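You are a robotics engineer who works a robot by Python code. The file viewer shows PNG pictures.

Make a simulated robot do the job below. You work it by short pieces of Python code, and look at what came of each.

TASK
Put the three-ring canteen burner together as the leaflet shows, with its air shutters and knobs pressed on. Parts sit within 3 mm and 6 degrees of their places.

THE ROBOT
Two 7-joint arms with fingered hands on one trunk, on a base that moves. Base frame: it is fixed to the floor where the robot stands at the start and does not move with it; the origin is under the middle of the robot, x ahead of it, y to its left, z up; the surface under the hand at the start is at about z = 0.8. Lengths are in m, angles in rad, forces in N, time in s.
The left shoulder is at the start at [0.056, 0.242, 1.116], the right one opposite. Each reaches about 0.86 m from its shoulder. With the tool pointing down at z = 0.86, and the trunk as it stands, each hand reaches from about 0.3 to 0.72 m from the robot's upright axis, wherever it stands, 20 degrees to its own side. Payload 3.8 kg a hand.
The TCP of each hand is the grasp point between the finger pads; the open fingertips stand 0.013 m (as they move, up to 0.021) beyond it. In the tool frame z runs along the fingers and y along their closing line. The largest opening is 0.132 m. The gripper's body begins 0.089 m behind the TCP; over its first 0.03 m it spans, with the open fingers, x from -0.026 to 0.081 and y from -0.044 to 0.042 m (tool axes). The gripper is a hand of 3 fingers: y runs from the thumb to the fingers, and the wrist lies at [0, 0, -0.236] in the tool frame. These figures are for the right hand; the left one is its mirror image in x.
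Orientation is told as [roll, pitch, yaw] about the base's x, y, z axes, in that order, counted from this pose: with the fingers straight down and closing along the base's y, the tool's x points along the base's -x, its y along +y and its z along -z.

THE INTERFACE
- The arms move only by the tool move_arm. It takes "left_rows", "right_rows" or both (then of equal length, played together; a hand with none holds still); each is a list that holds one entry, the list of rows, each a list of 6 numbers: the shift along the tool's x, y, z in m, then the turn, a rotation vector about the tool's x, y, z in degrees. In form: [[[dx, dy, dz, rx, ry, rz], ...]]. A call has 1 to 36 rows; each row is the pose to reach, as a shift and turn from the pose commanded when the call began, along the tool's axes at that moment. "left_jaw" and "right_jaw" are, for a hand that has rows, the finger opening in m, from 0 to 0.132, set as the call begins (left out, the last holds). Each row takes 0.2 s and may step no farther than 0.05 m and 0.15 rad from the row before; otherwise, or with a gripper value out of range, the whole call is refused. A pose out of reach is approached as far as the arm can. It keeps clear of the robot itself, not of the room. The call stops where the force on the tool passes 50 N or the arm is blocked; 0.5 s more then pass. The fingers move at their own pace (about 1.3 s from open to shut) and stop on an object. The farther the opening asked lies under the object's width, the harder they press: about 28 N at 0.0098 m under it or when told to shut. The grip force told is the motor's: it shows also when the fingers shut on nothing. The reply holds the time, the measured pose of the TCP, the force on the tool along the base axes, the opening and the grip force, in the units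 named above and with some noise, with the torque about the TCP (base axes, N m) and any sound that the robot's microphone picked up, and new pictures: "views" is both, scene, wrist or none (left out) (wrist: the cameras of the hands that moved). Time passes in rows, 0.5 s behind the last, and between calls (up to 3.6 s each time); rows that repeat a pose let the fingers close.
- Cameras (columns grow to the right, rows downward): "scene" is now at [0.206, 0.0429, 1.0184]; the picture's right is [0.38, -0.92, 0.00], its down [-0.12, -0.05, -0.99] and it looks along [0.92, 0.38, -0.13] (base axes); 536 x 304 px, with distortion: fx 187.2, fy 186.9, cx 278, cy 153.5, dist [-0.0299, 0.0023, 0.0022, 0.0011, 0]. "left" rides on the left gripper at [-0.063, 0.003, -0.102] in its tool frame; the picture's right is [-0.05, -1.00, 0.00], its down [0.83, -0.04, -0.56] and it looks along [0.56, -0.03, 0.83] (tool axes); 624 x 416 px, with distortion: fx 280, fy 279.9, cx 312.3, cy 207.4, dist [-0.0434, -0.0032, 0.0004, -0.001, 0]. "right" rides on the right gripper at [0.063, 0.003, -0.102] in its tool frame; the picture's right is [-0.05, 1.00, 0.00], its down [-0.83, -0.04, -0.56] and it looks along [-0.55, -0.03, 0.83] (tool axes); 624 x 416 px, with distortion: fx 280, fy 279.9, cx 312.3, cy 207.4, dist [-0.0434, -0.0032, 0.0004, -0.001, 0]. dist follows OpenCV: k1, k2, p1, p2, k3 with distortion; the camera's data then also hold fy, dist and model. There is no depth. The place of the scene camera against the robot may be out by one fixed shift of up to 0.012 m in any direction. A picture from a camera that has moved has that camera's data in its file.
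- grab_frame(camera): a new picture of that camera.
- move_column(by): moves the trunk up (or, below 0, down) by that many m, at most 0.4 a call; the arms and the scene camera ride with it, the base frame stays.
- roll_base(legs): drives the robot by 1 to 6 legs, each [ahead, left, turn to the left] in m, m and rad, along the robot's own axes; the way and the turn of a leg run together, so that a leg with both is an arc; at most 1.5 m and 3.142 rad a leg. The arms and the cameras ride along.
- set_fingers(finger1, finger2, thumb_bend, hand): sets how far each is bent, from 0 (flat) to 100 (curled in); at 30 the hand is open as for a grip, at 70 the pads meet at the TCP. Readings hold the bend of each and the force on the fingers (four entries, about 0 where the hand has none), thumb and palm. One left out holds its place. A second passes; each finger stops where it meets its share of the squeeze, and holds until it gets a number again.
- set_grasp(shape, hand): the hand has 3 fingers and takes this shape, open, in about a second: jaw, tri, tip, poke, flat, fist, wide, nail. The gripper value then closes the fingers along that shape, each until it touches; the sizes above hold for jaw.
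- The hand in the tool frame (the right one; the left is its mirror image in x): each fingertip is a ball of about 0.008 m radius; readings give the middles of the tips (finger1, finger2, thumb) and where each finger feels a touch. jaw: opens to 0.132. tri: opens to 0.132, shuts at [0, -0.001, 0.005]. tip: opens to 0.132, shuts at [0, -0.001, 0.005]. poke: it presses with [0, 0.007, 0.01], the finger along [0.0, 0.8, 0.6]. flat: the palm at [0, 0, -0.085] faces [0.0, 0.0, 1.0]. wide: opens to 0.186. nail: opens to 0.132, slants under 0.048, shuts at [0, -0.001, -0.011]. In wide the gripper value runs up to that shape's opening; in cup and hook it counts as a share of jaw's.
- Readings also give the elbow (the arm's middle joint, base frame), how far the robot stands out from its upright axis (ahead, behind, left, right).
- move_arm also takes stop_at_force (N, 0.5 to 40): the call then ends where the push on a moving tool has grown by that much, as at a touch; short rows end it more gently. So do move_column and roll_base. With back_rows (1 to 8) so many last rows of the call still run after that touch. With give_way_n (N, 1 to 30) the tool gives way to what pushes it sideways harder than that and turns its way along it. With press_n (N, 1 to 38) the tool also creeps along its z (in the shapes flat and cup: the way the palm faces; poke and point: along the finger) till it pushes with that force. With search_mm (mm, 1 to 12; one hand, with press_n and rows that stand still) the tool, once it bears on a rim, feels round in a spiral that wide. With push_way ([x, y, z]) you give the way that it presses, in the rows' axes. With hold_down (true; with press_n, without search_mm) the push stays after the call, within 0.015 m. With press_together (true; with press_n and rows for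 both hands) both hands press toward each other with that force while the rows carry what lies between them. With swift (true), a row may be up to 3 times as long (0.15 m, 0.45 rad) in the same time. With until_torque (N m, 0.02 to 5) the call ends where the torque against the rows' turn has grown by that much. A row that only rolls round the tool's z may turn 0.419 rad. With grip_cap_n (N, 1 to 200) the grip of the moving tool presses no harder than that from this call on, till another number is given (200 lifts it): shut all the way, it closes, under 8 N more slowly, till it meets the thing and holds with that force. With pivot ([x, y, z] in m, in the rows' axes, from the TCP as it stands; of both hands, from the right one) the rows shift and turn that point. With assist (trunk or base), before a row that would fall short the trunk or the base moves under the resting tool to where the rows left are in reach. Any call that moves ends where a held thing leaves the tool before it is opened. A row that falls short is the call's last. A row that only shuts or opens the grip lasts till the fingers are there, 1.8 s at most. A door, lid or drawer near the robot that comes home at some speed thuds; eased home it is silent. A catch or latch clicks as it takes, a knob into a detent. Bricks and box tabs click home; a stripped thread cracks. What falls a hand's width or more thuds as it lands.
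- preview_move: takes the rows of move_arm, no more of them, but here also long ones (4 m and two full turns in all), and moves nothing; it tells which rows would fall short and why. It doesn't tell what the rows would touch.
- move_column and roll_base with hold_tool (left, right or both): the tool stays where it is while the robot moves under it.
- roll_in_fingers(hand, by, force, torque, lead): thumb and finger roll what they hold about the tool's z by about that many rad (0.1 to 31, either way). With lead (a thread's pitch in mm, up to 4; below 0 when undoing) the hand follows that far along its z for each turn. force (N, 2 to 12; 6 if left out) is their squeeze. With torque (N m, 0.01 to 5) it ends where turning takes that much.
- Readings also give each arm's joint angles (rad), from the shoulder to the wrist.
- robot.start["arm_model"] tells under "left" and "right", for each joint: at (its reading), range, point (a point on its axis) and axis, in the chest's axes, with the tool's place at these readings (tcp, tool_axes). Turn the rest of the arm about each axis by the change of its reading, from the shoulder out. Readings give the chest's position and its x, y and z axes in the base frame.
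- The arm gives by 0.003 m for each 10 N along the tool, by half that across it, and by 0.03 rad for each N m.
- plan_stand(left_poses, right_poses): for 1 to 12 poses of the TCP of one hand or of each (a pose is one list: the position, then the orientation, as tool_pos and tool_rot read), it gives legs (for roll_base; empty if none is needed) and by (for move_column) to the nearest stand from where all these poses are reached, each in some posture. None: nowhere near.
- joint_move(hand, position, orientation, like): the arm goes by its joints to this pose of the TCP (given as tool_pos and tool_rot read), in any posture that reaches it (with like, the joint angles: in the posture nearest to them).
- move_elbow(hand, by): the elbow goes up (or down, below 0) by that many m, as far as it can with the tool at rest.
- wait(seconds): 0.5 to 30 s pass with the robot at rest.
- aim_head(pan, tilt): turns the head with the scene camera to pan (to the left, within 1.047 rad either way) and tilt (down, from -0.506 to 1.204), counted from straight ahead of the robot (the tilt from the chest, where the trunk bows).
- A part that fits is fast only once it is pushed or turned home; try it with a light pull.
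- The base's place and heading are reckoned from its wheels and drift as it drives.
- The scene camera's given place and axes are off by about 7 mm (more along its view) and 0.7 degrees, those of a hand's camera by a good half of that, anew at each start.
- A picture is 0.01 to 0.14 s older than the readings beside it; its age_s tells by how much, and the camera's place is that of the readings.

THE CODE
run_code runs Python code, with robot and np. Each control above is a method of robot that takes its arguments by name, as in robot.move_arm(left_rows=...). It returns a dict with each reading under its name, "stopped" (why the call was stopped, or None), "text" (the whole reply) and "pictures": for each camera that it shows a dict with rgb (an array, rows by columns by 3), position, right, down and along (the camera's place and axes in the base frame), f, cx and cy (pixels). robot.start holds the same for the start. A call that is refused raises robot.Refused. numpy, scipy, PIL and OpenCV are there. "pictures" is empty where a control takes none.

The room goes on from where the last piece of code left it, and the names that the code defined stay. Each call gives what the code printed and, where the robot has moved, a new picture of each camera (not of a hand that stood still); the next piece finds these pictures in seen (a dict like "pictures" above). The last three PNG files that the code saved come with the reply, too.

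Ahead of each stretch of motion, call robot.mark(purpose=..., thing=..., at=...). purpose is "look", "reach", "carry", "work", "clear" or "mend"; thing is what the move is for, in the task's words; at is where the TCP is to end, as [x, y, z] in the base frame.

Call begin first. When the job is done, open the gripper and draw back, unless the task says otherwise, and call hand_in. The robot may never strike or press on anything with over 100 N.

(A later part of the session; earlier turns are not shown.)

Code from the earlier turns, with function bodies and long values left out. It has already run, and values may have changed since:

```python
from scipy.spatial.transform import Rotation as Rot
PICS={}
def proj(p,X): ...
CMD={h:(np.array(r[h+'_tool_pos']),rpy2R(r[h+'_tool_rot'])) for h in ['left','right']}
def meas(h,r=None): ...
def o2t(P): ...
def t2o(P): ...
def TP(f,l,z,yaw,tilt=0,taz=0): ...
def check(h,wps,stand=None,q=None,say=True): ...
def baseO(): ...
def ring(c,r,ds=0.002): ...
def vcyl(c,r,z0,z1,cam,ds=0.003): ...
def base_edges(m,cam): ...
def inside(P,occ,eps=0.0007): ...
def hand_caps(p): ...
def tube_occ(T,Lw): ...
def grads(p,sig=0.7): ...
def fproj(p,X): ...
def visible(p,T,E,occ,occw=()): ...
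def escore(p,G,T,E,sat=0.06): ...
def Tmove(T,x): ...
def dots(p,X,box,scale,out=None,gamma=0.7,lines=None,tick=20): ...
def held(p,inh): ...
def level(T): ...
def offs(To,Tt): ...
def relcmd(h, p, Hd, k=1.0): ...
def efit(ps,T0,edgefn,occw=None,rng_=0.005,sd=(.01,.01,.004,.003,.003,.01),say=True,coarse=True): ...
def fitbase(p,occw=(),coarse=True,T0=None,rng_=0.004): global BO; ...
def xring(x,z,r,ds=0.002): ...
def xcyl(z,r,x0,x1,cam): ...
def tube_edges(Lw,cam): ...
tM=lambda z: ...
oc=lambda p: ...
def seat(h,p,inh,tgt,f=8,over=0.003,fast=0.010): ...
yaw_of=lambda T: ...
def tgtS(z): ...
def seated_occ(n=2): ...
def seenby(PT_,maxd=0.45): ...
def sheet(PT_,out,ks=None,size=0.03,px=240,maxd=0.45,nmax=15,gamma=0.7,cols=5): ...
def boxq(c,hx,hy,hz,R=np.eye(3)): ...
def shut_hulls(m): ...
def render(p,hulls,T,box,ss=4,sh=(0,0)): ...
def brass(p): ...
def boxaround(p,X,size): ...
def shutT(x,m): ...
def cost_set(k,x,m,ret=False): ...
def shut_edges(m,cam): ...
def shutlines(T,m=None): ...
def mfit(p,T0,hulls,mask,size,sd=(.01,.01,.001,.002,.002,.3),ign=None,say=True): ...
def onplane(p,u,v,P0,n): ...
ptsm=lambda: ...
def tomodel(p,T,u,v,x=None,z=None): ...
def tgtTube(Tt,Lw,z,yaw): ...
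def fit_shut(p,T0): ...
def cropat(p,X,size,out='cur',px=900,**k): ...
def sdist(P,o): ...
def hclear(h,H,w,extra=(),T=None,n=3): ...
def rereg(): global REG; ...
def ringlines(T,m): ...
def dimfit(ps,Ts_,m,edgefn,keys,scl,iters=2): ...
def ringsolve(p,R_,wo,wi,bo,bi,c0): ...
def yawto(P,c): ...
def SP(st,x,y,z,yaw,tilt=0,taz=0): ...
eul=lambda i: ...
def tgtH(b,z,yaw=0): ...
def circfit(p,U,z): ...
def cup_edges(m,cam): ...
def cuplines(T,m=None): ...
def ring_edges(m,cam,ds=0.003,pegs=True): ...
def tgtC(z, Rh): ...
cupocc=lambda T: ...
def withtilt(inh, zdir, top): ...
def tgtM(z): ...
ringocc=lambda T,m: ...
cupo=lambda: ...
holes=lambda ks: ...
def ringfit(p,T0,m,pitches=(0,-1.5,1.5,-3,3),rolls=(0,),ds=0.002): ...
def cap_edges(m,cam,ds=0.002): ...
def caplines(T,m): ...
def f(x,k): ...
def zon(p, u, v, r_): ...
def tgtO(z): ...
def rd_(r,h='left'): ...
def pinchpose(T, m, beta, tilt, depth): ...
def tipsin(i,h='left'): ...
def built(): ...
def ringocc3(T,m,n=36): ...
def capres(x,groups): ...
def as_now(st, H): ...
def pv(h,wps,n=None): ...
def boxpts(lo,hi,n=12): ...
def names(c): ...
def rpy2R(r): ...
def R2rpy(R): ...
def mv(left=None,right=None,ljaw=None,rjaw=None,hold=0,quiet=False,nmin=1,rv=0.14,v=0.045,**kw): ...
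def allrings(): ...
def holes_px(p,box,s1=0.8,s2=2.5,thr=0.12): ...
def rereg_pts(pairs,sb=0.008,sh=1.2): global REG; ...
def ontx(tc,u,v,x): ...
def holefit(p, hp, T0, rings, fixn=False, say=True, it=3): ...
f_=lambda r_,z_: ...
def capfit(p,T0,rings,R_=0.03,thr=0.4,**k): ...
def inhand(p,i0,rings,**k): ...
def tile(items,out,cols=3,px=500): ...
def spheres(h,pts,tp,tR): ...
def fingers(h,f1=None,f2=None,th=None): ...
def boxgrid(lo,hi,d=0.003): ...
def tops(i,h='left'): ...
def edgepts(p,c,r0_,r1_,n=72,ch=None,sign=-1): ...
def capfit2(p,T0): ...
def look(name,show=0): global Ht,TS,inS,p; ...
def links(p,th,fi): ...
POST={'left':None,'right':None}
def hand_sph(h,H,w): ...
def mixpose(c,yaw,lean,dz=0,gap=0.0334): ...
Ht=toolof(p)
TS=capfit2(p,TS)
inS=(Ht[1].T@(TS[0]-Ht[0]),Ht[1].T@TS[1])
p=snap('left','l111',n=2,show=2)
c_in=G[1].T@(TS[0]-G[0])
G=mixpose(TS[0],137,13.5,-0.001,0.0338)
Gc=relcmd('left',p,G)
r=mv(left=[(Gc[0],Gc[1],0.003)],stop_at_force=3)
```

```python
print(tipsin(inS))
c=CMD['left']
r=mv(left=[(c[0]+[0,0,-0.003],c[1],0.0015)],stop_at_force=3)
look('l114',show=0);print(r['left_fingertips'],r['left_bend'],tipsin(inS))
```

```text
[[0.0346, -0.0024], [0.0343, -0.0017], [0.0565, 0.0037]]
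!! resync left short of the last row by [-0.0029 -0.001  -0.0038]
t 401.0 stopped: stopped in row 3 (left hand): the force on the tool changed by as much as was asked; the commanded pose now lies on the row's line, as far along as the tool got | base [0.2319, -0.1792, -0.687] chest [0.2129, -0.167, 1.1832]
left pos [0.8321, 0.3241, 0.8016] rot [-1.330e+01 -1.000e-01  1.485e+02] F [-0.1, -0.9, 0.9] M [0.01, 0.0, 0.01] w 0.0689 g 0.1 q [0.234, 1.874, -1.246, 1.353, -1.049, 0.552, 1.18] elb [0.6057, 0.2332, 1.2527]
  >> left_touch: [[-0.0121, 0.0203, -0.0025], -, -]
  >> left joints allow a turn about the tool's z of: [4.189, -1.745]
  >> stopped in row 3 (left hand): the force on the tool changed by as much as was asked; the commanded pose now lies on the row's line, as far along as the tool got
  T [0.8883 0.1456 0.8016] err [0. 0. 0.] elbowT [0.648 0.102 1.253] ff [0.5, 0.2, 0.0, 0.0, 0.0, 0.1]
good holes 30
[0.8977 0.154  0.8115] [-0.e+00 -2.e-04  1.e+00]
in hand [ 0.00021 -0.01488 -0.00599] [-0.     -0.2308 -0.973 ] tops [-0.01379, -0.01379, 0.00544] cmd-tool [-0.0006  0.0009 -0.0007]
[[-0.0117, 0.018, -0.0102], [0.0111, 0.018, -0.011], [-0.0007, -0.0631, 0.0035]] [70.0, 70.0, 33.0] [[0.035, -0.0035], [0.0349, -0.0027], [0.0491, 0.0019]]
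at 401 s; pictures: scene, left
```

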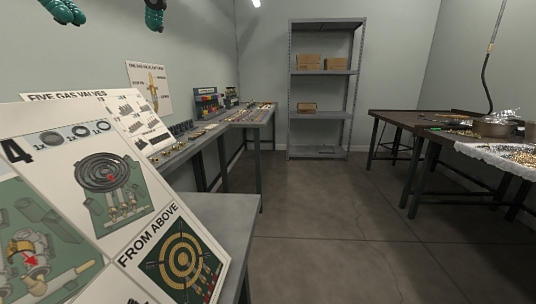

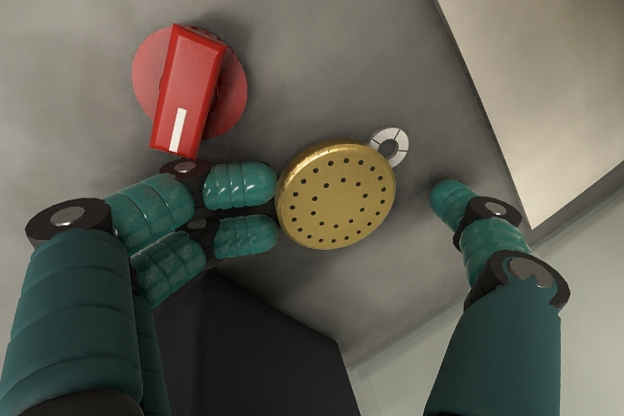

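```python
robot.mark(purpose='reach',thing='small cap',at=list(map(float,meas('left')[0])))
r=fingers('left',th=62)
look('l115',show=0);print(tipsin(inS),r['left_touch'] if 'left_touch' in r else None)
```

```text
t 402.3 stopped: None | base [0.2319, -0.1792, -0.687] chest [0.2133, -0.1675, 1.1832]
left pos [0.8347, 0.3269, 0.8079] rot [-1.500e+01  1.000e-01  1.485e+02] F [1.6, 3.2, 10.6] M [0.44, -0.29, 0.02] w 0.0488 g 8.0 q [0.237, 1.888, -1.246, 1.368, -1.096, 0.541, 1.225] elb [0.6059, 0.2304, 1.2569]
  >> left_mean force: [0.6, 1.39, 4.85]
  >> left_touch: [[-0.0072, 0.015, -0.0026], [0.0066, 0.0145, -0.0025], [-0.0005, -0.0397, 0.0173]]
  >> right_mean force: [0.05, -0.04, 0.11]
  tips [[-0.0126, 0.0208, -0.01], [0.0121, 0.0194, -0.0099], [-0.0003, -0.0398, 0.0099]] ff [1.6, 1.1, 0.0, 0.0, 13.8, 0.1] bend [68.0, 69.0, 33.0]
good holes 30
[0.8982 0.1556 0.81  ] [3.5e-03 8.0e-04 1.0e+00]
in hand [-1.900e-04 -1.003e-02 -7.000e-05] [ 0.0018 -0.2584 -0.966 ] tops [-0.00834, -0.00791, 0.0079] cmd-tool [-0.0028 -0.0034 -0.0057]
[[0.0346, 0.0016], [0.0333, 0.0019], [0.0313, -0.0019]] [[-0.0072, 0.015, -0.0026], [0.0066, 0.0145, -0.0025], [-0.0005, -0.0397, 0.0173]]
at 402 s; pictures: scene, left
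```

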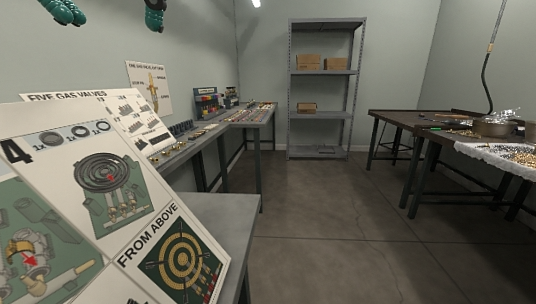

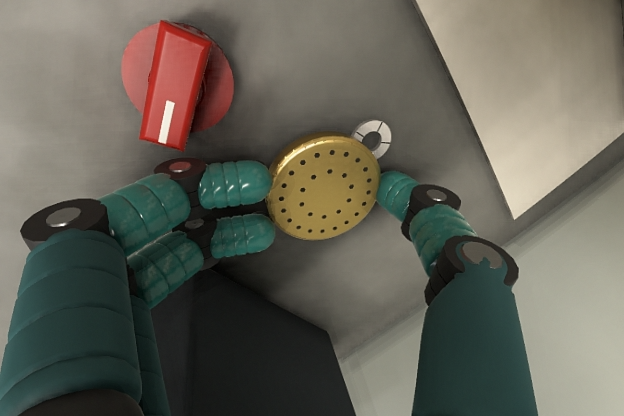

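```python
POST['left']=([(0.018, -0.0108), (0.0365, -0.0225), (0.0505, -0.052)], [(-0.040, 0.0099), (-0.048, -0.0135), (-0.055, -0.047)])
def rotabout(H,pt,ax,deg):
    P=H[0]+H[1]@np.array(pt);R2=H[1]@Rot.from_rotvec(np.array(ax,float)*np.radians(deg)).as_matrix();return (P-R2@np.array(pt),R2)
for d in (0,2,4.2):
    H2=rotabout(Ht,[0,-0.04,0.0099],[1,0,0],d)
    i2=(H2[1].T@(TS[0]-H2[0]),H2[1].T@TS[1]);print(d,tipsin(i2));check('left',[H2])
```

```text
0 [[0.0346, 0.0016], [0.0333, 0.0019], [0.0313, -0.0019]]
left err max 0.0000/0.000 end 0.0000 q [ 0.24  1.89 -1.25  1.37 -1.1   0.54  1.23] elbowT [0.647 0.101 1.255] {'mleaf': (0.038, 'cam'), 'labelbox': (0.014, 'f+2'), 'knobA': (0.005, 'f-1'), 'rack': (0.034, 'f-2'), 'washer': (0.006, 'th0'), 'backwall': (0.105, 'th2')}
2 [[0.0347, -0.0006], [0.0334, -0.0003], [0.0313, -0.0019]]
left err max 0.0000/0.000 end 0.0000 q [ 0.24  1.89 -1.25  1.4  -1.21  0.52  1.34] elbowT [0.647 0.101 1.256] {'mleaf': (0.039, 'cam'), 'labelbox': (0.012, 'f+2'), 'knobA': (0.005, 'f-1'), 'rack': (0.033, 'f-2'), 'washer': (0.006, 'th0'), 'backwall': (0.105, 'th2')}
4.2 [[0.0347, -0.0031], [0.0334, -0.0027], [0.0313, -0.002]]
left err max 0.0000/0.000 end 0.0000 q [ 0.24  1.89 -1.25  1.43 -1.34  0.51  1.47] elbowT [0.647 0.1   1.256] {'mleaf': (0.04, 'cam'), 'labelbox': (0.01, 'f+2'), 'knobA': (0.005, 'f-1'), 'rack': (0.032, 'f-2'), 'washer': (0.006, 'th0'), 'backwall': (0.106, 'th2')}
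at 402 s; pictures: none, as the robot has not moved
```

```python
c2=rotabout(CMD['left'],[0,-0.04,0.0099],[1,0,0],5.5)
r=mv(left=[c2],nmin=4,hold=2)
look('l116',show=0);print(r['left_fingertips'],r['left_bend'],tipsin(inS))
```

```text
t 403.8 stopped: None | base [0.2318, -0.1792, -0.687] chest [0.2129, -0.1677, 1.1832]
left pos [0.8352, 0.3257, 0.8045] rot [-1.940e+01  1.000e-01  1.485e+02] F [0.0, 3.1, 14.9] M [-0.11, 0.04, -0.03] w 0.047 g 14.3 q [0.246, 1.895, -1.251, 1.447, -1.37, 0.504, 1.499] elb [0.6074, 0.2286, 1.2584]
  >> left_mean force: [0.57, 3.17, 14.58]
  >> left_touch: [[-0.0123, 0.0438, -0.009], [0.0127, 0.0437, -0.0108], [-0.0004, -0.0372, 0.0136]]
  >> right_mean force: [0.16, 0.04, -0.15]
  >> left joints allow a turn about the tool's z of: [4.538, -1.396]
  T [0.8916 0.1465 0.8045] err [0.003  0.0015 0.0069] elbowT [0.649 0.097 1.258] ff [7.1, 9.0, 0.0, 0.0, 11.4, 0.1]
good holes 30
[0.896  0.1521 0.8112] [ 0.027  -0.0188  0.9995]
in hand [-0.00033 -0.01009 -0.00265] [ 0.0348 -0.3307 -0.9431] tops [-0.01315, -0.01258, 0.00722] cmd-tool [-0.002  -0.0002 -0.0077]
[[-0.0124, 0.0186, -0.0111], [0.0124, 0.0196, -0.0106], [0.0, -0.0382, 0.0105]] [69.0, 68.0, 34.0] [[0.0322, -0.0019], [0.0332, -0.0019], [0.0309, -0.0031]]
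at 404 s; pictures: scene, left
```

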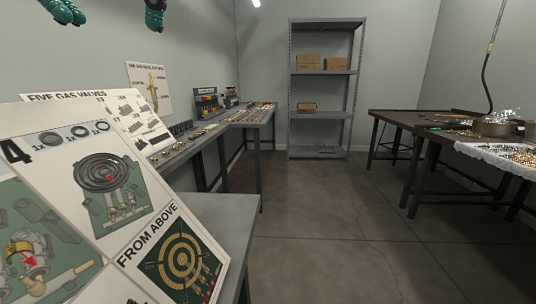

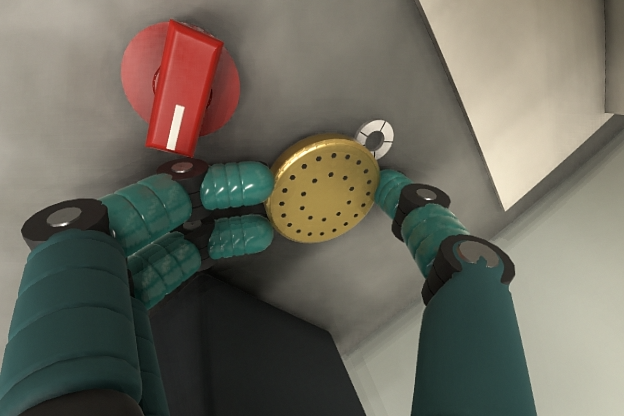

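```python
c=CMD['left'];robot.mark(purpose='carry',thing='small cap',at=list(map(float,meas('left')[0]+[0,0,0.005])))
r=mv(left=[(c[0]+[0.001,0.001,0.014],c[1],0.002)],hold=2)
look('l117',show=0);print(r['left_fingertips'],r['left_bend'],tipsin(inS))
```

```text
t 406.1 stopped: None | base [0.2318, -0.1792, -0.687] chest [0.2133, -0.1677, 1.1834]
left pos [0.8339, 0.3245, 0.8108] rot [-19.1   0.  148.5] F [0.2, 0.0, -1.3] M [-0.01, -0.04, 0.01] w 0.0465 g 8.8 q [0.246, 1.915, -1.248, 1.464, -1.351, 0.51, 1.487] elb [0.6027, 0.2307, 1.2644]
  >> left_mean force: [0.08, -0.45, -1.37]
  >> left_touch: [[-0.0078, 0.0167, -0.0047], [0.0075, 0.0194, -0.001], [-0.0007, -0.0275, 0.0099]]
  >> right_mean force: [0.49, -0.03, -0.13]
  >> left joints allow a turn about the tool's z of: [4.538, -1.396]
  T [0.8901 0.1456 0.8108] err [ 0.0007 -0.0007 -0.0008] elbowT [0.645 0.1   1.264] ff [4.1, 4.9, 0.1, 0.0, 8.1, 0.1]
good holes 30
[0.8932 0.1493 0.8148] [ 0.0759 -0.0173  0.997 ]
in hand [-0.00026 -0.00609 -0.00047] [ 0.0726 -0.349  -0.9343] tops [-0.01171, -0.01021, 0.00969] cmd-tool [-0.0003  0.0015 -0.0007]
[[-0.0118, 0.0216, -0.0091], [0.0123, 0.0226, -0.0097], [0.0002, -0.0332, 0.0113]] [66.0, 65.0, 65.0] [[0.0311, -0.0024], [0.0327, -0.0005], [0.0295, -0.0015]]
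at 406 s; pictures: scene, left
```

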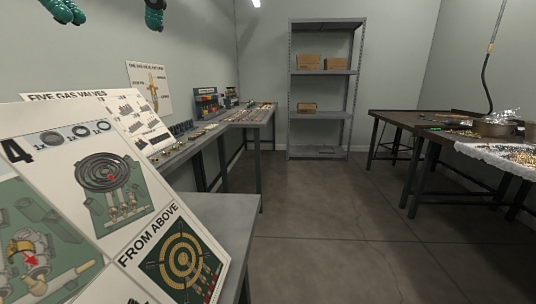

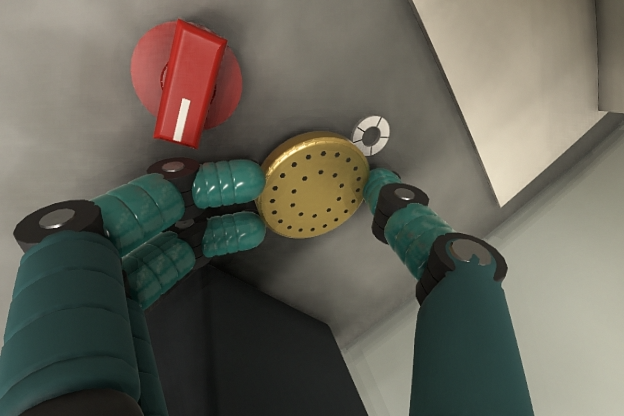

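```python
POST['left']=([(0.022, -0.0095), (0.0395, -0.0215), (0.0525, -0.051)], [(-0.033, 0.0113), (-0.043, -0.0115), (-0.052, -0.046)])
in0=inS
c=CMD['left']
r=mv(left=[(c[0]+t2o([0.006,0.002,0.015])-t2o([0,0,0]),c[1],0.004)],hold=1)
look('l118',show=0);print(r['left_fingertips'],r['left_bend'],tipsin(inS))
```

```text
t 407.6 stopped: None | base [0.2318, -0.1792, -0.687] chest [0.2133, -0.1677, 1.1834]
left pos [0.8402, 0.3301, 0.8246] rot [-19.1   0.  148.5] F [0.5, -0.1, -1.3] M [-0.01, 0.0, -0.01] w 0.0465 g 8.6 q [0.251, 1.937, -1.243, 1.447, -1.286, 0.532, 1.421] elb [0.6015, 0.228, 1.2697]
  >> left_touch: [[-0.0078, 0.0164, -0.0049], [0.0071, 0.0184, -0.0012], [0.0003, -0.0279, 0.0104]]
  >> left joints allow a turn about the tool's z of: [4.363, -1.571]
  T [0.8974 0.1499 0.8246] err [ 0.0015  0.0017 -0.002 ] elbowT [0.643 0.097 1.27 ] ff [4.0, 5.1, 0.0, 0.0, 8.1, 0.0]
good holes 30
[0.9009 0.1513 0.8272] [ 0.0752 -0.0175  0.997 ]
in hand [-0.00029 -0.00605 -0.00052] [ 0.0741 -0.3495 -0.934 ] tops [-0.01178, -0.01024, 0.00968] cmd-tool [-0.002   0.0011  0.0019]
[[-0.0118, 0.0216, -0.0091], [0.0123, 0.0226, -0.0097], [0.0002, -0.0332, 0.0113]] [66.0, 65.0, 65.0] [[0.0311, -0.0025], [0.0326, -0.0005], [0.0296, -0.0015]]
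at 408 s; pictures: scene, left
```

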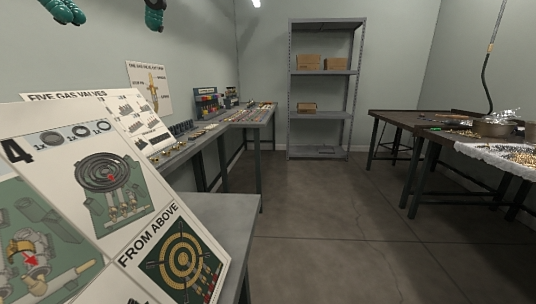

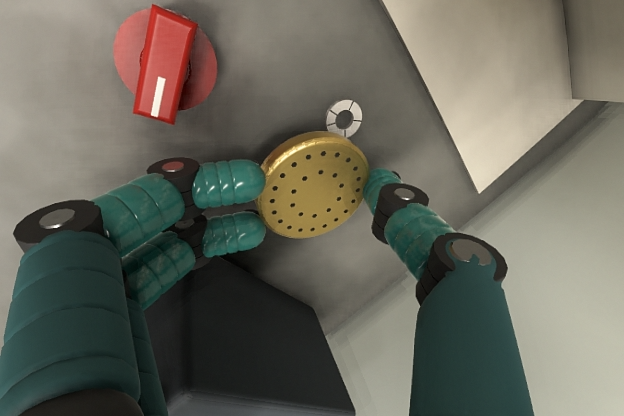

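```python
def caplevel(i,cpos,yaw):
    # hand pose which holds the cap (in-hand pose i) level with its top centre at cpos (odom), hand yaw ~ yaw (table)
    R0=TP(0,0,0,yaw)[1];n=R0@i[1][:,2];ax=np.cross(n,[0,0,1.]);s=np.linalg.norm(ax)
    R1=Rot.from_rotvec(ax/s*np.arctan2(s,n[2])).as_matrix()@R0
    return (np.array(cpos)-R1@i[0],R1)
def CW(f,l,z,yaw): return caplevel(inS,t2o([f,l,z]),yaw)
W=[CW(0.905,0.152,0.875,137),CW(0.865,0.148,0.895,137),CW(0.79,0.165,0.905,137),CW(0.70,0.245,0.918,137),CW(0.575,0.351,0.918,137)]
q=None
for k in range(1,6): check('left',W[:k])
pv('left',W,12)
```

```text
left err max 0.0000/0.000 end 0.0000 q [ 0.25  2.07 -1.27  1.54 -1.19  0.44  1.36] elbowT [0.628 0.095 1.311] {'mleaf': (0.05, 'th2'), 'labelbox': (0.008, 'f+2'), 'knobA': (0.016, 'f-0'), 'rack': (0.037, 'f-2'), 'washer': (0.026, 'th0'), 'backwall': (0.102, 'th1')}
left err max 0.0000/0.000 end 0.0000 q [ 0.21  2.21 -1.3   1.74 -1.24  0.35  1.47] elbowT [0.609 0.086 1.349] {'mleaf': (0.041, 'th2'), 'labelbox': (0.009, 'f+1'), 'knobA': (0.017, 'f-0'), 'rack': (0.038, 'f-2'), 'washer': (0.028, 'th0'), 'backwall': (0.103, 'th1')}
left err max 0.0000/0.000 end 0.0000 q [-0.05  2.38 -1.31  2.   -1.47  0.04  1.77] elbowT [0.599 0.048 1.39 ] {'mleaf': (0.038, 'th0'), 'labelbox': (0.009, 'f+1'), 'knobA': (0.02, 'f-0'), 'rack': (0.04, 'f-0'), 'washer': (0.032, 'th0'), 'backwall': (0.102, 'th1')}
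left err max 0.0000/0.000 end 0.0000 q [-0.23  2.4  -1.6   2.09 -1.43 -0.4   1.61] elbowT [0.605 0.036 1.39 ] {'mleaf': (0.038, 'th0'), 'labelbox': (0.008, 'f+2'), 'knobA': (0.02, 'f-0'), 'rack': (0.04, 'f-0'), 'washer': (0.032, 'th0'), 'backwall': (0.103, 'th1')}
left err max 0.0000/0.000 end 0.0000 q [-0.33  2.1  -2.03  1.98 -1.44 -0.93  1.45] elbowT [0.619 0.097 1.323] {'mleaf': (0.038, 'th1'), 'labelbox': (0.008, 'f+2'), 'knobA': (0.02, 'f-0'), 'rack': (0.04, 'f-2'), 'washer': (0.032, 'th0'), 'backwall': (0.103, 'th1')}
at 408 s; pictures: scene
```

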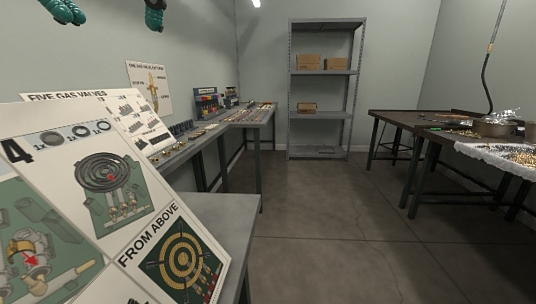

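```python
W=[CW(0.907,0.165,0.870,137),CW(0.87,0.163,0.895,137),CW(0.79,0.172,0.905,137),CW(0.70,0.245,0.918,137),CW(0.575,0.351,0.918,137)]
check('left',W)
print(pv('left',W,14)['text'][:900])
print([o2t(w[0]).round(3) for w in W])
```

```text
left err max 0.0000/0.000 end 0.0000 q [ 0.12  2.17 -2.38  1.96 -1.52 -0.81  1.44] elbowT [0.596 0.106 1.345] {'mleaf': (0.026, 'th1'), 'labelbox': (0.012, 'f+1'), 'knobA': (0.018, 'f-1'), 'rack': (0.04, 'f-2'), 'washer': (0.031, 'th0'), 'backwall': (0.1, 'th1')}
every row is in reach
left fingertips at the last pose, as now bent (base frame): [[0.459, 0.444, 0.914], [0.478, 0.43, 0.915], [0.5, 0.488, 0.916]]
[array([0.904, 0.161, 0.867]), array([0.867, 0.159, 0.892]), array([0.787, 0.168, 0.902]), array([0.697, 0.241, 0.915]), array([0.572, 0.347, 0.915])]
at 408 s; pictures: scene
```

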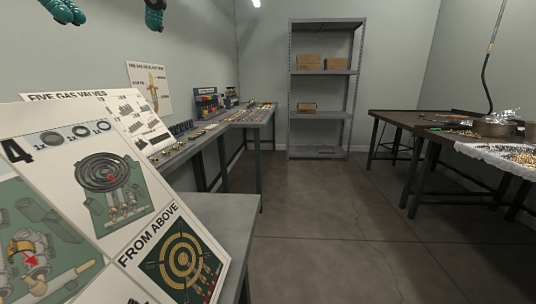

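```python
W=[CW(0.907,0.165,0.870,137)+(0.012,),CW(0.87,0.163,0.897,137)+(0.016,),CW(0.79,0.172,0.912,137)+(0.022,),CW(0.70,0.245,0.926,137)+(0.025,),CW(0.60,0.33,0.926,137)+(0.022,),CW(0.575,0.351,0.924,137)+(0.011,)]
robot.mark(purpose='carry',thing='small cap',at=list(map(float,CW(0.575,0.351,0.898,137)[0])))
r=mv(left=W)
look('l119',show=1);print(r['left_fingertips'],r['left_bend'],tipsin(inS))
```

```text
t 413.1 stopped: None | base [0.2319, -0.1792, -0.687] chest [0.214, -0.1655, 1.1838]
left pos [0.4818, 0.4564, 0.9213] rot [-20.7   4.1 147.4] F [-0.8, 0.9, -0.8] M [0.0, 0.04, 0.01] w 0.0458 g 8.1 q [-0.122, 2.147, -2.199, 1.984, -1.478, -0.873, 1.435] elb [0.5683, 0.2221, 1.3399]
  >> left_touch: [[-0.0089, 0.0169, -0.0059], [0.0069, 0.0189, -0.0006], [-0.0001, -0.028, 0.0094]]
  >> left joints allow a turn about the tool's z of: [4.363, -1.571]
  T [0.5713 0.3449 0.9213] err [ 0.0001 -0.0018 -0.0001] elbowT [0.609 0.098 1.34 ] ff [4.1, 5.1, 0.0, 0.0, 7.9, 0.0]
good holes 30
[0.5747 0.3476 0.9221] [ 0.0155 -0.0135  0.9998]
in hand [-0.00033 -0.00589 -0.00032] [ 0.0928 -0.3514 -0.9316] tops [-0.01183, -0.0098, 0.01004] cmd-tool [-0.0004  0.0033  0.0017]
[[-0.0118, 0.0216, -0.0091], [0.0123, 0.0226, -0.0097], [0.0002, -0.0332, 0.0113]] [66.0, 65.0, 65.0] [[0.031, -0.0025], [0.0325, -0.0001], [0.0297, -0.0012]]
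at 413 s; pictures: scene, left, l119.png
```

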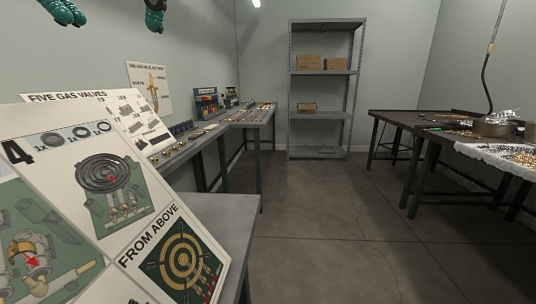

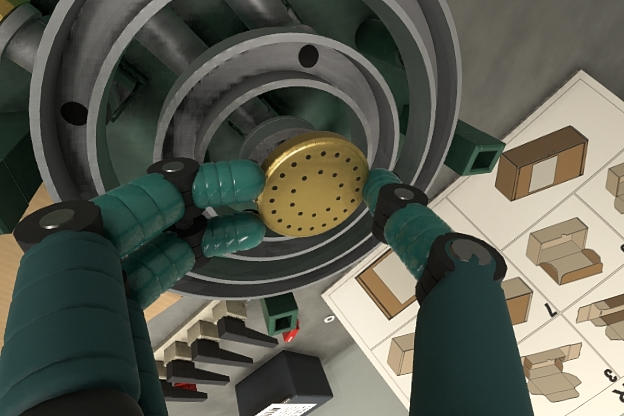

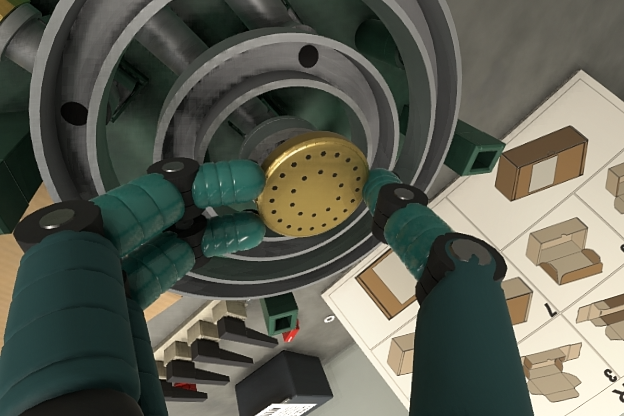

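```python
import cv2
from PIL import Image
def topedges(radii):
    return lambda cam:(np.vstack([ring([0,0,0],r_,0.002 if r_>0.03 else 0.001) for r_ in radii]),[])
RAD=[0.020,0.0251,0.0439,0.0469,0.0611,0.0641,0.0841,0.0871,0.1013,0.1043]
def overlay(p,sets,name='ov.png',s=3,box=None):
    im=cv2.resize(p['rgb'].astype(np.uint8),None,fx=s,fy=s,interpolation=cv2.INTER_CUBIC)
    for P_,col in sets:
        for u in np.atleast_2d(proj(p,np.atleast_2d(P_))):
            if np.isfinite(u).all() and abs(u).max()<3000: cv2.circle(im,(int(round((u[0]+.5)*s-.5)),int(round((u[1]+.5)*s-.5))),1,col,-1)
    if box: im=im[box[1]*s:box[3]*s,box[0]*s:box[2]*s]
    Image.fromarray(im).save(name)
T0=(t2o([0.575,0.351,0.8905]),np.eye(3))
TR=efit([p],T0,topedges(RAD),rng_=0.010,sd=(.01,.01,.004,.01,.01,.0001))
print(o2t(TR[0]).round(4),TR[1][:,2].round(4))
overlay(p,[(efit.items[0][1],(255,0,0))],box=(0,0,480,320))
```

```text
efit n 1252 score 0.678 shift mm [ 8.  -8.5 -0.9] rot deg [0.39 0.03 0.  ]
[0.5811 0.3411 0.8896] [ 6.0e-04 -6.9e-03  1.0e+00]
at 413 s; pictures: ov.png
```

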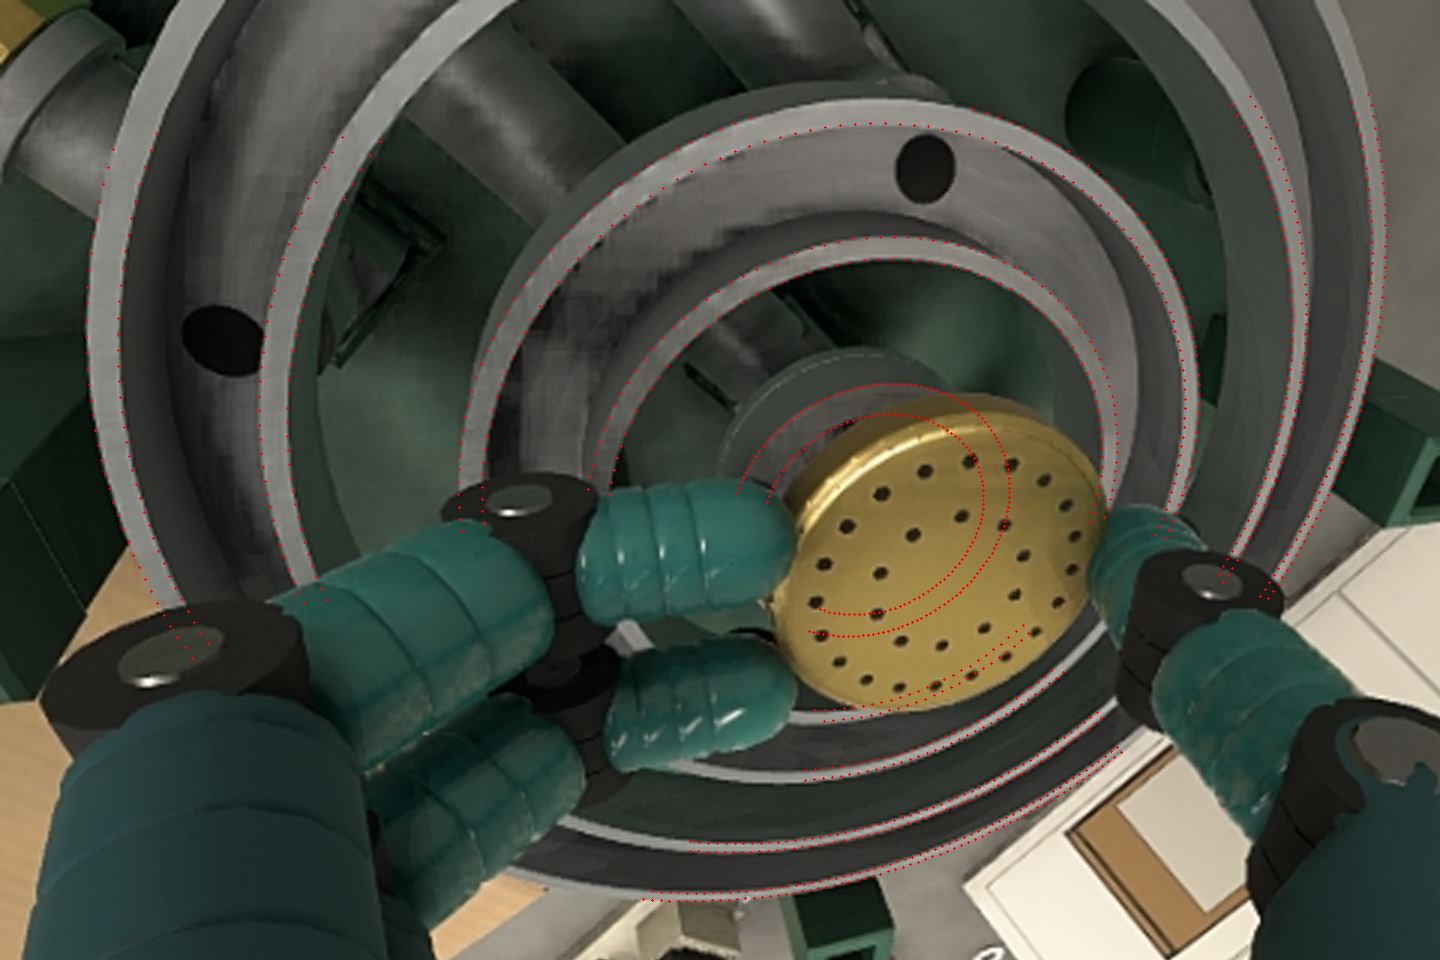

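```python
q_=dict(p);q_['rgb']=np.clip((p['rgb'].astype(float)-30)*2.8,0,255)
overlay(q_,[(np.vstack([ring([0,0,0],r_,0.003)[:,:3] for r_ in RAD[:2]])@TR[1].T+TR[0],(255,0,0))],s=9,box=(225,100,355,185))
print('cap - cup',(TS[0]-TR[0]).round(4))
```

```text
cap - cup [-0.0076  0.0051  0.0325]
at 413 s; pictures: ov.png
```

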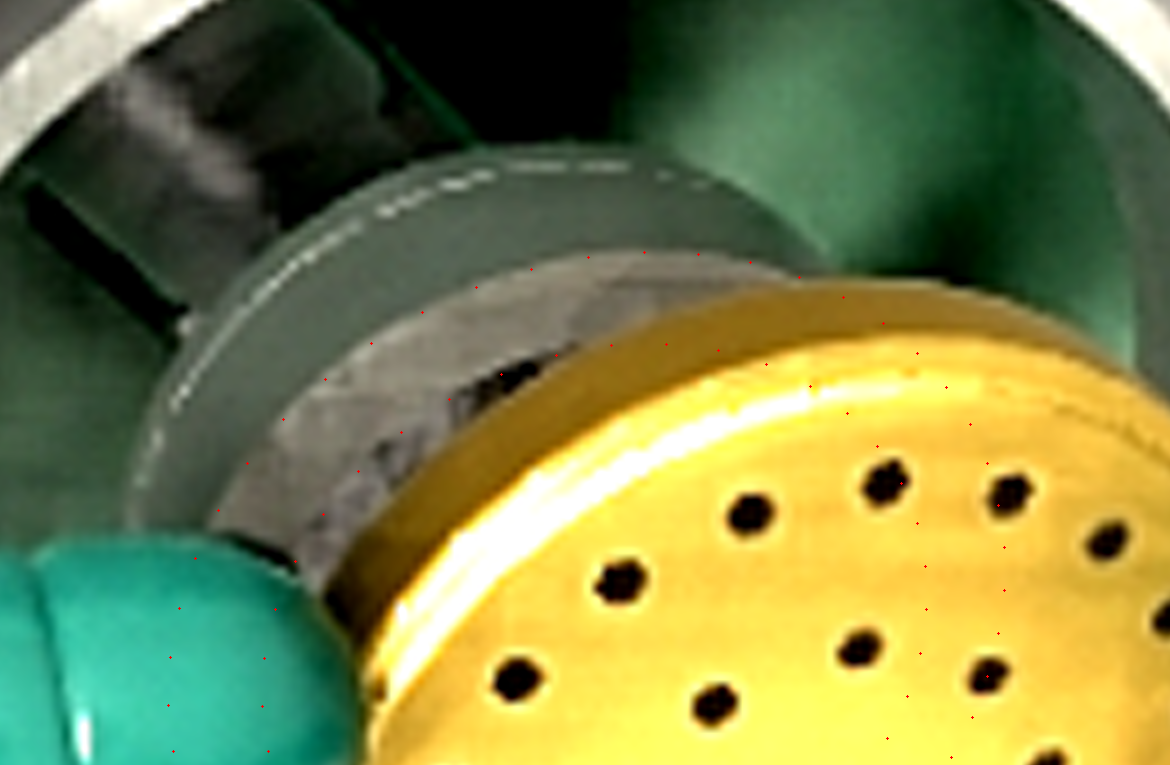

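```python
def capgoal(TR,dz,lean=0,off=(0,0)):
    H=caplevel(inS,TR[0]+[off[0],off[1],0.0075+dz],137)
    return rotabout(H,inS[0],[1,0,0],lean)
G=capgoal(TR,0.006,-1.5);Gc=relcmd('left',p,G,k=0.7)
r=mv(left=[(Gc[0],Gc[1],0.006)],hold=1)
look('l120',show=0);print(tipsin(inS))
TR=efit([p],(TR[0],np.eye(3)),topedges(RAD[2:]),rng_=0.003,sd=(.01,.01,.004,.01,.01,.0001))
print(o2t(TR[0]).round(4),TR[1][:,2].round(4),'cap - cup',(TR[1].T@(TS[0]-TR[0])).round(4))
```

```text
t 414.6 stopped: None | base [0.2319, -0.1792, -0.687] chest [0.214, -0.1656, 1.1838]
left pos [0.4897, 0.453, 0.9026] rot [-19.5   5.3 147.7] F [-0.1, -0.3, -0.2] M [-0.02, 0.02, 0.0] w 0.0458 g 9.5 q [-0.105, 2.112, -2.176, 1.963, -1.464, -0.859, 1.447] elb [0.567, 0.229, 1.3252]
  >> left_touch: [[-0.0097, 0.0166, -0.0059], [0.007, 0.0189, -0.001], [0.0, -0.028, 0.0098]]
  >> left joints allow a turn about the tool's z of: [4.363, -1.396]
  T [0.5784 0.34   0.9026] err [0.0003 0.0009 0.0005] elbowT [0.61  0.105 1.325] ff [4.1, 4.9, 0.0, 0.1, 8.0, 0.0]
good holes 30
[0.5812 0.3433 0.9045] [0.0132 0.0151 0.9998]
in hand [-0.00034 -0.00589 -0.00033] [ 0.0936 -0.3518 -0.9314] tops [-0.01186, -0.00982, 0.01004] cmd-tool [ 0.0001  0.0002 -0.0001]
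[[0.0309, -0.0026], [0.0325, -0.0001], [0.0297, -0.0012]]
efit n 1032 score 0.803 shift mm [-1.   1.5  2.1] rot deg [ 0.36  0.25 -0.  ]
[0.5804 0.3428 0.8916] [ 0.0043 -0.0063  1.    ] cap - cup [0.0006 0.0008 0.0128]
at 415 s; pictures: scene, left
```

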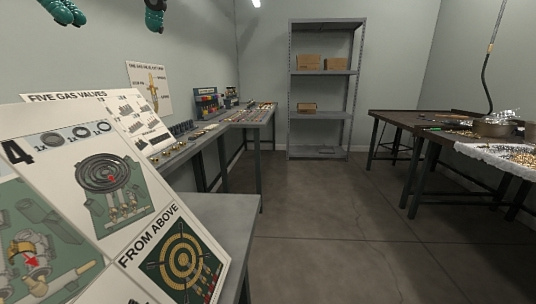

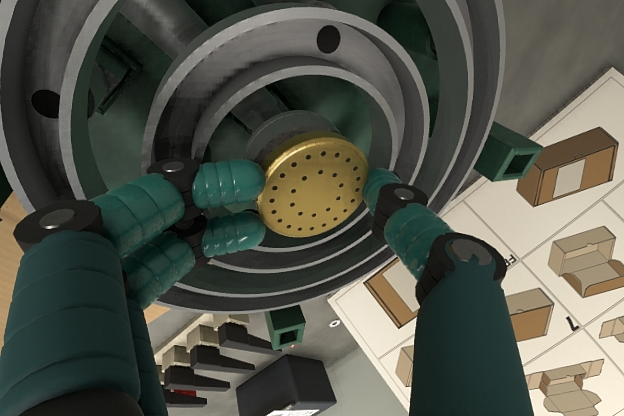

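```python
c=CMD['left'];d=np.array([-0.0006,-0.0009,0])
r=mv(left=[(c[0]+d+[0,0,-0.0015],c[1],0.002),(c[0]+d+[0,0,-0.009],c[1],0.002)],stop_at_force=3.5)
look('l121',show=0);print(tipsin(inS))
TR=efit([p],(TR[0],np.eye(3)),topedges(RAD[2:]),rng_=0.003,sd=(.01,.01,.004,.01,.01,.0001))
print(o2t(TR[0]).round(4),TR[1][:,2].round(4),'cap - cup',(TR[1].T@(TS[0]-TR[0])).round(4),(TR[1].T@TS[1][:,2]).round(4))
```

```text
!! resync left short of the last row by [-0.0002 -0.0012  0.0041]
t 416.3 stopped: stopped in row 6 (left hand): the force on the tool changed by as much as was asked; the commanded pose now lies on the row's line, as far along as the tool got | base [0.2319, -0.1792, -0.687] chest [0.214, -0.1657, 1.1838]
left pos [0.4886, 0.45, 0.8972] rot [-19.2   5.5 147.7] F [0.3, 0.6, 1.4] M [-0.08, 0.06, 0.02] w 0.0458 g 9.0 q [-0.105, 2.098, -2.175, 1.958, -1.463, -0.864, 1.449] elb [0.5683, 0.2293, 1.3262]
  >> left_touch: [[-0.0083, 0.0239, -0.0059], [0.007, 0.0207, -0.0015], [0.0006, -0.0273, 0.011]]
  >> left joints allow a turn about the tool's z of: [4.363, -1.571]
  >> stopped in row 6 (left hand): the force on the tool changed by as much as was asked; the commanded pose now lies on the row's line, as far along as the tool got
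  T [0.5767 0.3373 0.8972] err [0. 0. 0.] elbowT [0.611 0.105 1.326] ff [7.3, 3.3, 0.0, 0.0, 7.5, 0.1]
good holes 29
[0.5793 0.3419 0.898 ] [ 0.0495 -0.0019  0.9988]
in hand [-9.00e-05 -5.28e-03 -3.20e-04] [ 0.1385 -0.3479 -0.9273] tops [-0.01262, -0.00935, 0.01002] cmd-tool [ 0.0007 -0.0007  0.0013]
[[0.0319, -0.0023], [0.0328, -0.0005], [0.0295, -0.0006]]
efit n 1038 score 0.803 shift mm [-0.8  0.4 -1.2] rot deg [ 0.34  0.22 -0.  ]
[0.5797 0.3433 0.8905] [ 0.0039 -0.0059  1.    ] cap - cup [-0.0001 -0.0014  0.0075] [0.0457 0.004  0.9989]
at 416 s; pictures: scene, left
```

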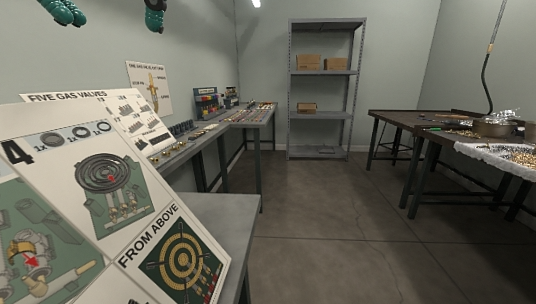

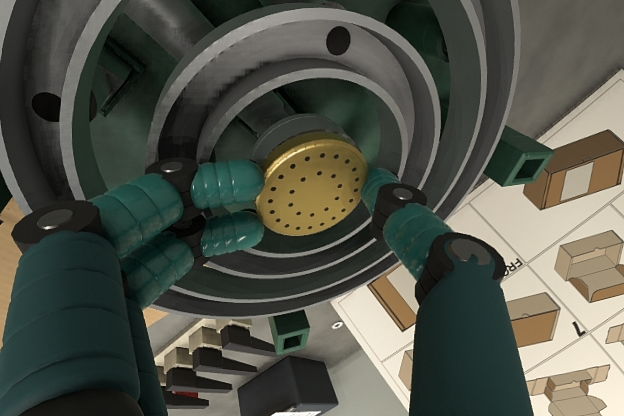

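```python
robot.mark(purpose='clear',thing='small cap',at=list(map(float,meas('left')[0]+[0,0,0.04])))
r=fingers('left',th=50)
look('l122',show=0);print(tipsin(inS))
TR=efit([p],(TR[0],np.eye(3)),topedges(RAD[2:]),rng_=0.003,sd=(.01,.01,.004,.01,.01,.0001))
print(o2t(TR[0]).round(4),TR[1][:,2].round(4),'cap - cup',(TR[1].T@(TS[0]-TR[0])).round(4),(TR[1].T@TS[1][:,2]).round(4))
```

```text
t 417.6 stopped: None | base [0.2319, -0.1792, -0.687] chest [0.2139, -0.1657, 1.1838]
left pos [0.4909, 0.4513, 0.8965] rot [-19.2   5.5 147.7] F [-0.7, 0.6, 0.8] M [-0.01, 0.07, 0.0] w 0.0638 g 0.4 q [-0.103, 2.098, -2.173, 1.958, -1.463, -0.862, 1.447] elb [0.5699, 0.2271, 1.323]
  >> left_mean force: [-0.01, 0.1, 0.42]
  >> left_touch: [[-0.0097, 0.0298, -0.0052], -, -]
  >> right_mean force: [0.08, -0.17, -0.35]
  tips [[-0.0111, 0.0231, -0.0101], [0.0125, 0.0238, -0.0088], [0.0, -0.053, 0.0059]] ff [1.8, 0.0, 0.0, 0.0, 0.0, 0.1] bend [65.0, 64.0, 37.0]
good holes 30
[0.5814 0.3419 0.8989] [0.0492 0.0315 0.9983]
in hand [ 0.00014 -0.0064   0.00088] [ 0.1184 -0.3752 -0.9193] tops [-0.01261, -0.00986, 0.01988] cmd-tool [-0.0003 -0.0001 -0.0004]
[[0.0333, -0.0023], [0.034, -0.001], [0.0451, 0.0128]]
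efit n 1083 score 0.812 shift mm [ 0.3 -0.6  1.4] rot deg [0.39 0.32 0.  ]
[0.5799 0.3427 0.8919] [ 0.0056 -0.0068  1.    ] cap - cup [ 0.0016 -0.0004  0.007 ] [0.0435 0.0383 0.9983]
at 418 s; pictures: scene, left
```

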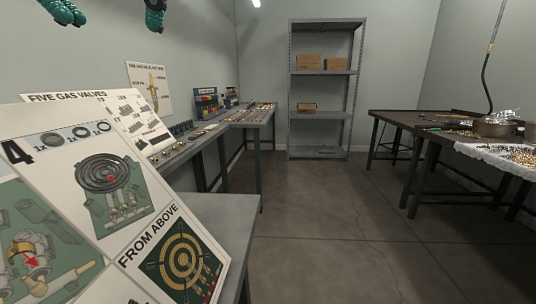

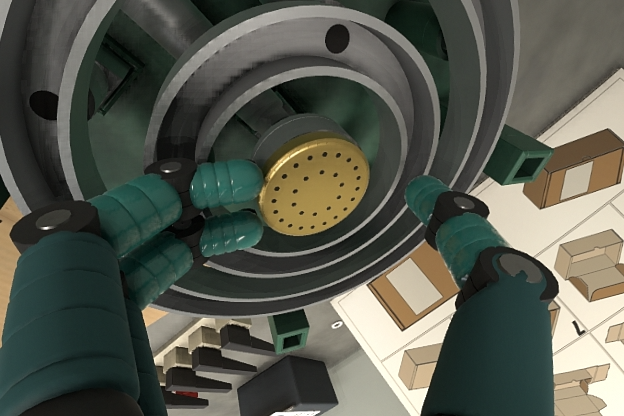

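```python
c=CMD['left'];u=c[1][:,1].copy();u[2]=0;u/=np.linalg.norm(u)
r=mv(left=[(c[0]+u*0.002+[0,0,0.0015],c[1],0.002),(c[0]+u*0.006+[0,0,0.006],c[1],0.003)])
look('l123',show=0);print(tipsin(inS))
TR=efit([p],(TR[0],np.eye(3)),topedges(RAD[2:]),rng_=0.003,sd=(.01,.01,.004,.01,.01,.0001))
print(o2t(TR[0]).round(4),TR[1][:,2].round(4),'cap - cup',(TR[1].T@(TS[0]-TR[0])).round(4),(TR[1].T@TS[1][:,2]).round(4))
```

```text
t 419.1 stopped: None | base [0.2318, -0.1792, -0.687] chest [0.2139, -0.1657, 1.1838]
left pos [0.4867, 0.4452, 0.9022] rot [-19.3   5.6 147.7] F [0.5, -0.9, 0.7] M [-0.01, 0.0, 0.0] w 0.0519 g 0.1 q [-0.108, 2.117, -2.178, 1.988, -1.461, -0.869, 1.429] elb [0.5663, 0.2294, 1.3296]
  >> left joints allow a turn about the tool's z of: [4.363, -1.571]
  T [0.5739 0.333  0.9022] err [ 0.0011  0.0004 -0.001 ] elbowT [0.609 0.106 1.33 ] ff [0.1, 0.0, 0.0, 0.0, 0.1, 0.0]
good holes 30
[0.5809 0.3423 0.898 ] [ 2.7e-03 -2.0e-04  1.0e+00]
in hand [-0.00076 -0.01054  0.00846] [ 0.0977 -0.3285 -0.9394] tops [-0.00427, -0.00217, 0.01991] cmd-tool [0.0004 0.0001 0.0007]
[[0.0391, 0.0055], [0.0402, 0.0062], [0.0289, 0.0163]]
efit n 1091 score 0.813 shift mm [ 0.3  0.5 -0.2] rot deg [ 0.39  0.26 -0.  ]
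[0.5803 0.3431 0.8917] [ 0.0045 -0.0067  1.    ] cap - cup [ 0.0007 -0.0006  0.0063] [-0.0018  0.0065  1.    ]
at 419 s; pictures: scene, left
```

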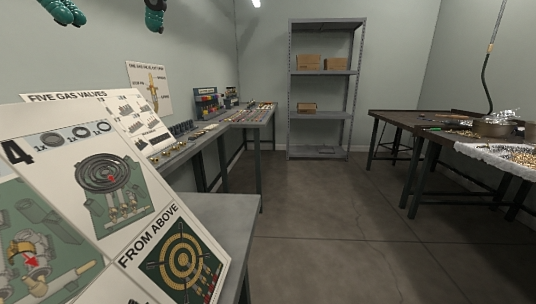

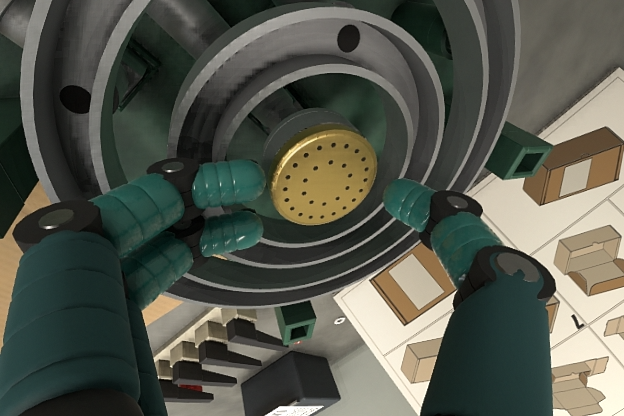

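```python
for n,th,fi in [('l112',[(505,212),(523,267)],[(185,167),(66,215)]),('l113',[(502,211),(520,265)],[(185,167),(66,215)]),('l114',[(493,207),(516,263)],[(185,167),(66,215)]),('l117',[(402,192),(465,250)],[(175,166),(56,219)]),('l123',[(455,199),(513,263)],[(173,167),(55,219)])]:
    print(n);links(PICS[n],th,fi)
print([k for k in PICS])
```

```text
an=lambda a,b,s:(round(np.degrees(np.arctan2(s*(b[1]-a[1]),b[2]-a[2])),1),round(np.hypot(*(b-a)[1:])*1000,1))

l112
thumb [-0.0584 -0.0504] [-0.0716 -0.0214] [-0.0774  0.0024] -28.1 (np.float64(-24.4), np.float64(31.8)) (np.float64(-13.7), np.float64(24.5))
finger [ 0.0515 -0.052 ] [ 0.0363 -0.0226] [ 0.018  -0.0102] -21.9 (np.float64(27.2), np.float64(33.1)) (np.float64(56.0), np.float64(22.1))
l113
thumb [-0.058  -0.0497] [-0.0708 -0.0209] [-0.0699  0.0044] -27.4 (np.float64(-23.9), np.float64(31.5)) (np.float64(2.0), np.float64(25.3))
finger [ 0.0515 -0.052 ] [ 0.0363 -0.0226] [ 0.018  -0.0102] -21.9 (np.float64(27.2), np.float64(33.1)) (np.float64(56.0), np.float64(22.1))
l114
thumb [-0.0573 -0.049 ] [-0.0687 -0.0185] [-0.0631  0.0035] -26.4 (np.float64(-20.5), np.float64(32.5)) (np.float64(14.2), np.float64(22.7))
finger [ 0.0515 -0.052 ] [ 0.0363 -0.0226] [ 0.018  -0.0102] -21.9 (np.float64(27.2), np.float64(33.1)) (np.float64(56.0), np.float64(22.1))
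l117
thumb [-0.0451 -0.0445] [-0.037  -0.0112] [-0.0332  0.0113] -12.8 (np.float64(13.7), np.float64(34.3)) (np.float64(9.6), np.float64(22.8))
finger [ 0.0526 -0.0536] [ 0.0396 -0.0222] [ 0.0216 -0.0091] -23.8 (np.float64(22.5), np.float64(34.0)) (np.float64(53.9), np.float64(22.3))
l123
thumb [-0.0564 -0.049 ] [-0.0562 -0.0143] [-0.0432  0.0026] -25.6 (np.float64(0.4), np.float64(34.7)) (np.float64(37.5), np.float64(21.3))
finger [ 0.0528 -0.0536] [ 0.0399 -0.0229] [ 0.0225 -0.0101] -24.0 (np.float64(22.8), np.float64(33.2)) (np.float64(53.6), np.float64(21.6))
['start_scene', 'start_left', 'start_right', 'h_r', 'h_c', 'h_l', 'r0', 'lf1', 'lf2', 'l0', 'l1', 'r1', 'l2', 'r2', 'h_d', 'l3', 'l4', 'r3', 'l5', 'r4', 's1', 'l6', 'l7', 'l8', 'l9', 'l9b', 'l10', 'l11', 'l12', 'l13', 'l14', 'r5', 'l15', 'r6', 'r7', 'r7b', 'r8', 'r9', 'r10', 'r11', 'r12', 'r13', 'r14', 'r15', 'r16', 'r17', 'l16', 's2', 'l17', 'r18', 'l18', 's3', 'l19', 'l20', 's4', 'r19', 'r20', 'r21', 's5', 'l21', 's6', 'l22', 's7', 'l23', 'l24', 'l25', 'l26', 'l27', 'l28', 'l29', 'l30', 'l31', 'l32', 'l33', 'l34', 'l35', 'l36', 'l37', 'l39', 'l40', 'l41', 'l42', 's8', 's9', 'r22', 'l43', 'r23', 'r24', 'r25', 'r26', 'l44', 'r27', 'r28', 'r29', 'r30', 'r31', 'r32', 'r33', 'r34', 'l45', 'r35', 'r36', 'l46', 'r37', 'l47', 's10', 'r38', 'r39', 's11', 'l48', 'l49', 'l50', 'l51', 's12', 'l52', 'l53', 'l54', 'l55', 'l56', 'l57', 'l58', 'l59', 'l60', 'l61', 'l62', 'l63', 'l64', 'l65', 'l66', 'l67', 'l68', 'l69', 's13', 'r40', 'l70', 'l71', 'l72', 'l73', 'l74', 'l75', 'l76', 'l77', 'l78', 'l79', 'l80', 'l81', 'l82', 'l83', 'l84', 'l85', 'l86', 'l87', 'l88', 'l89', 'l90', 'l91', 'l92', 'l93', 'l94', 'l95', 'l96', 'l97', 'l98', 'l99', 'l100', 'l101', 'l102', 'l103', 'l104', 'l105', 'l106', 'l107', 'l108', 'l109', 'l110',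 'l111', 'l112', 'l113', 'l114', 'l115', 'l116', 'l117', 'l118', 'l119', 'l120', 'l121', 'l122', 'l123']
at 419 s; pictures: none, as the robot has not moved
```

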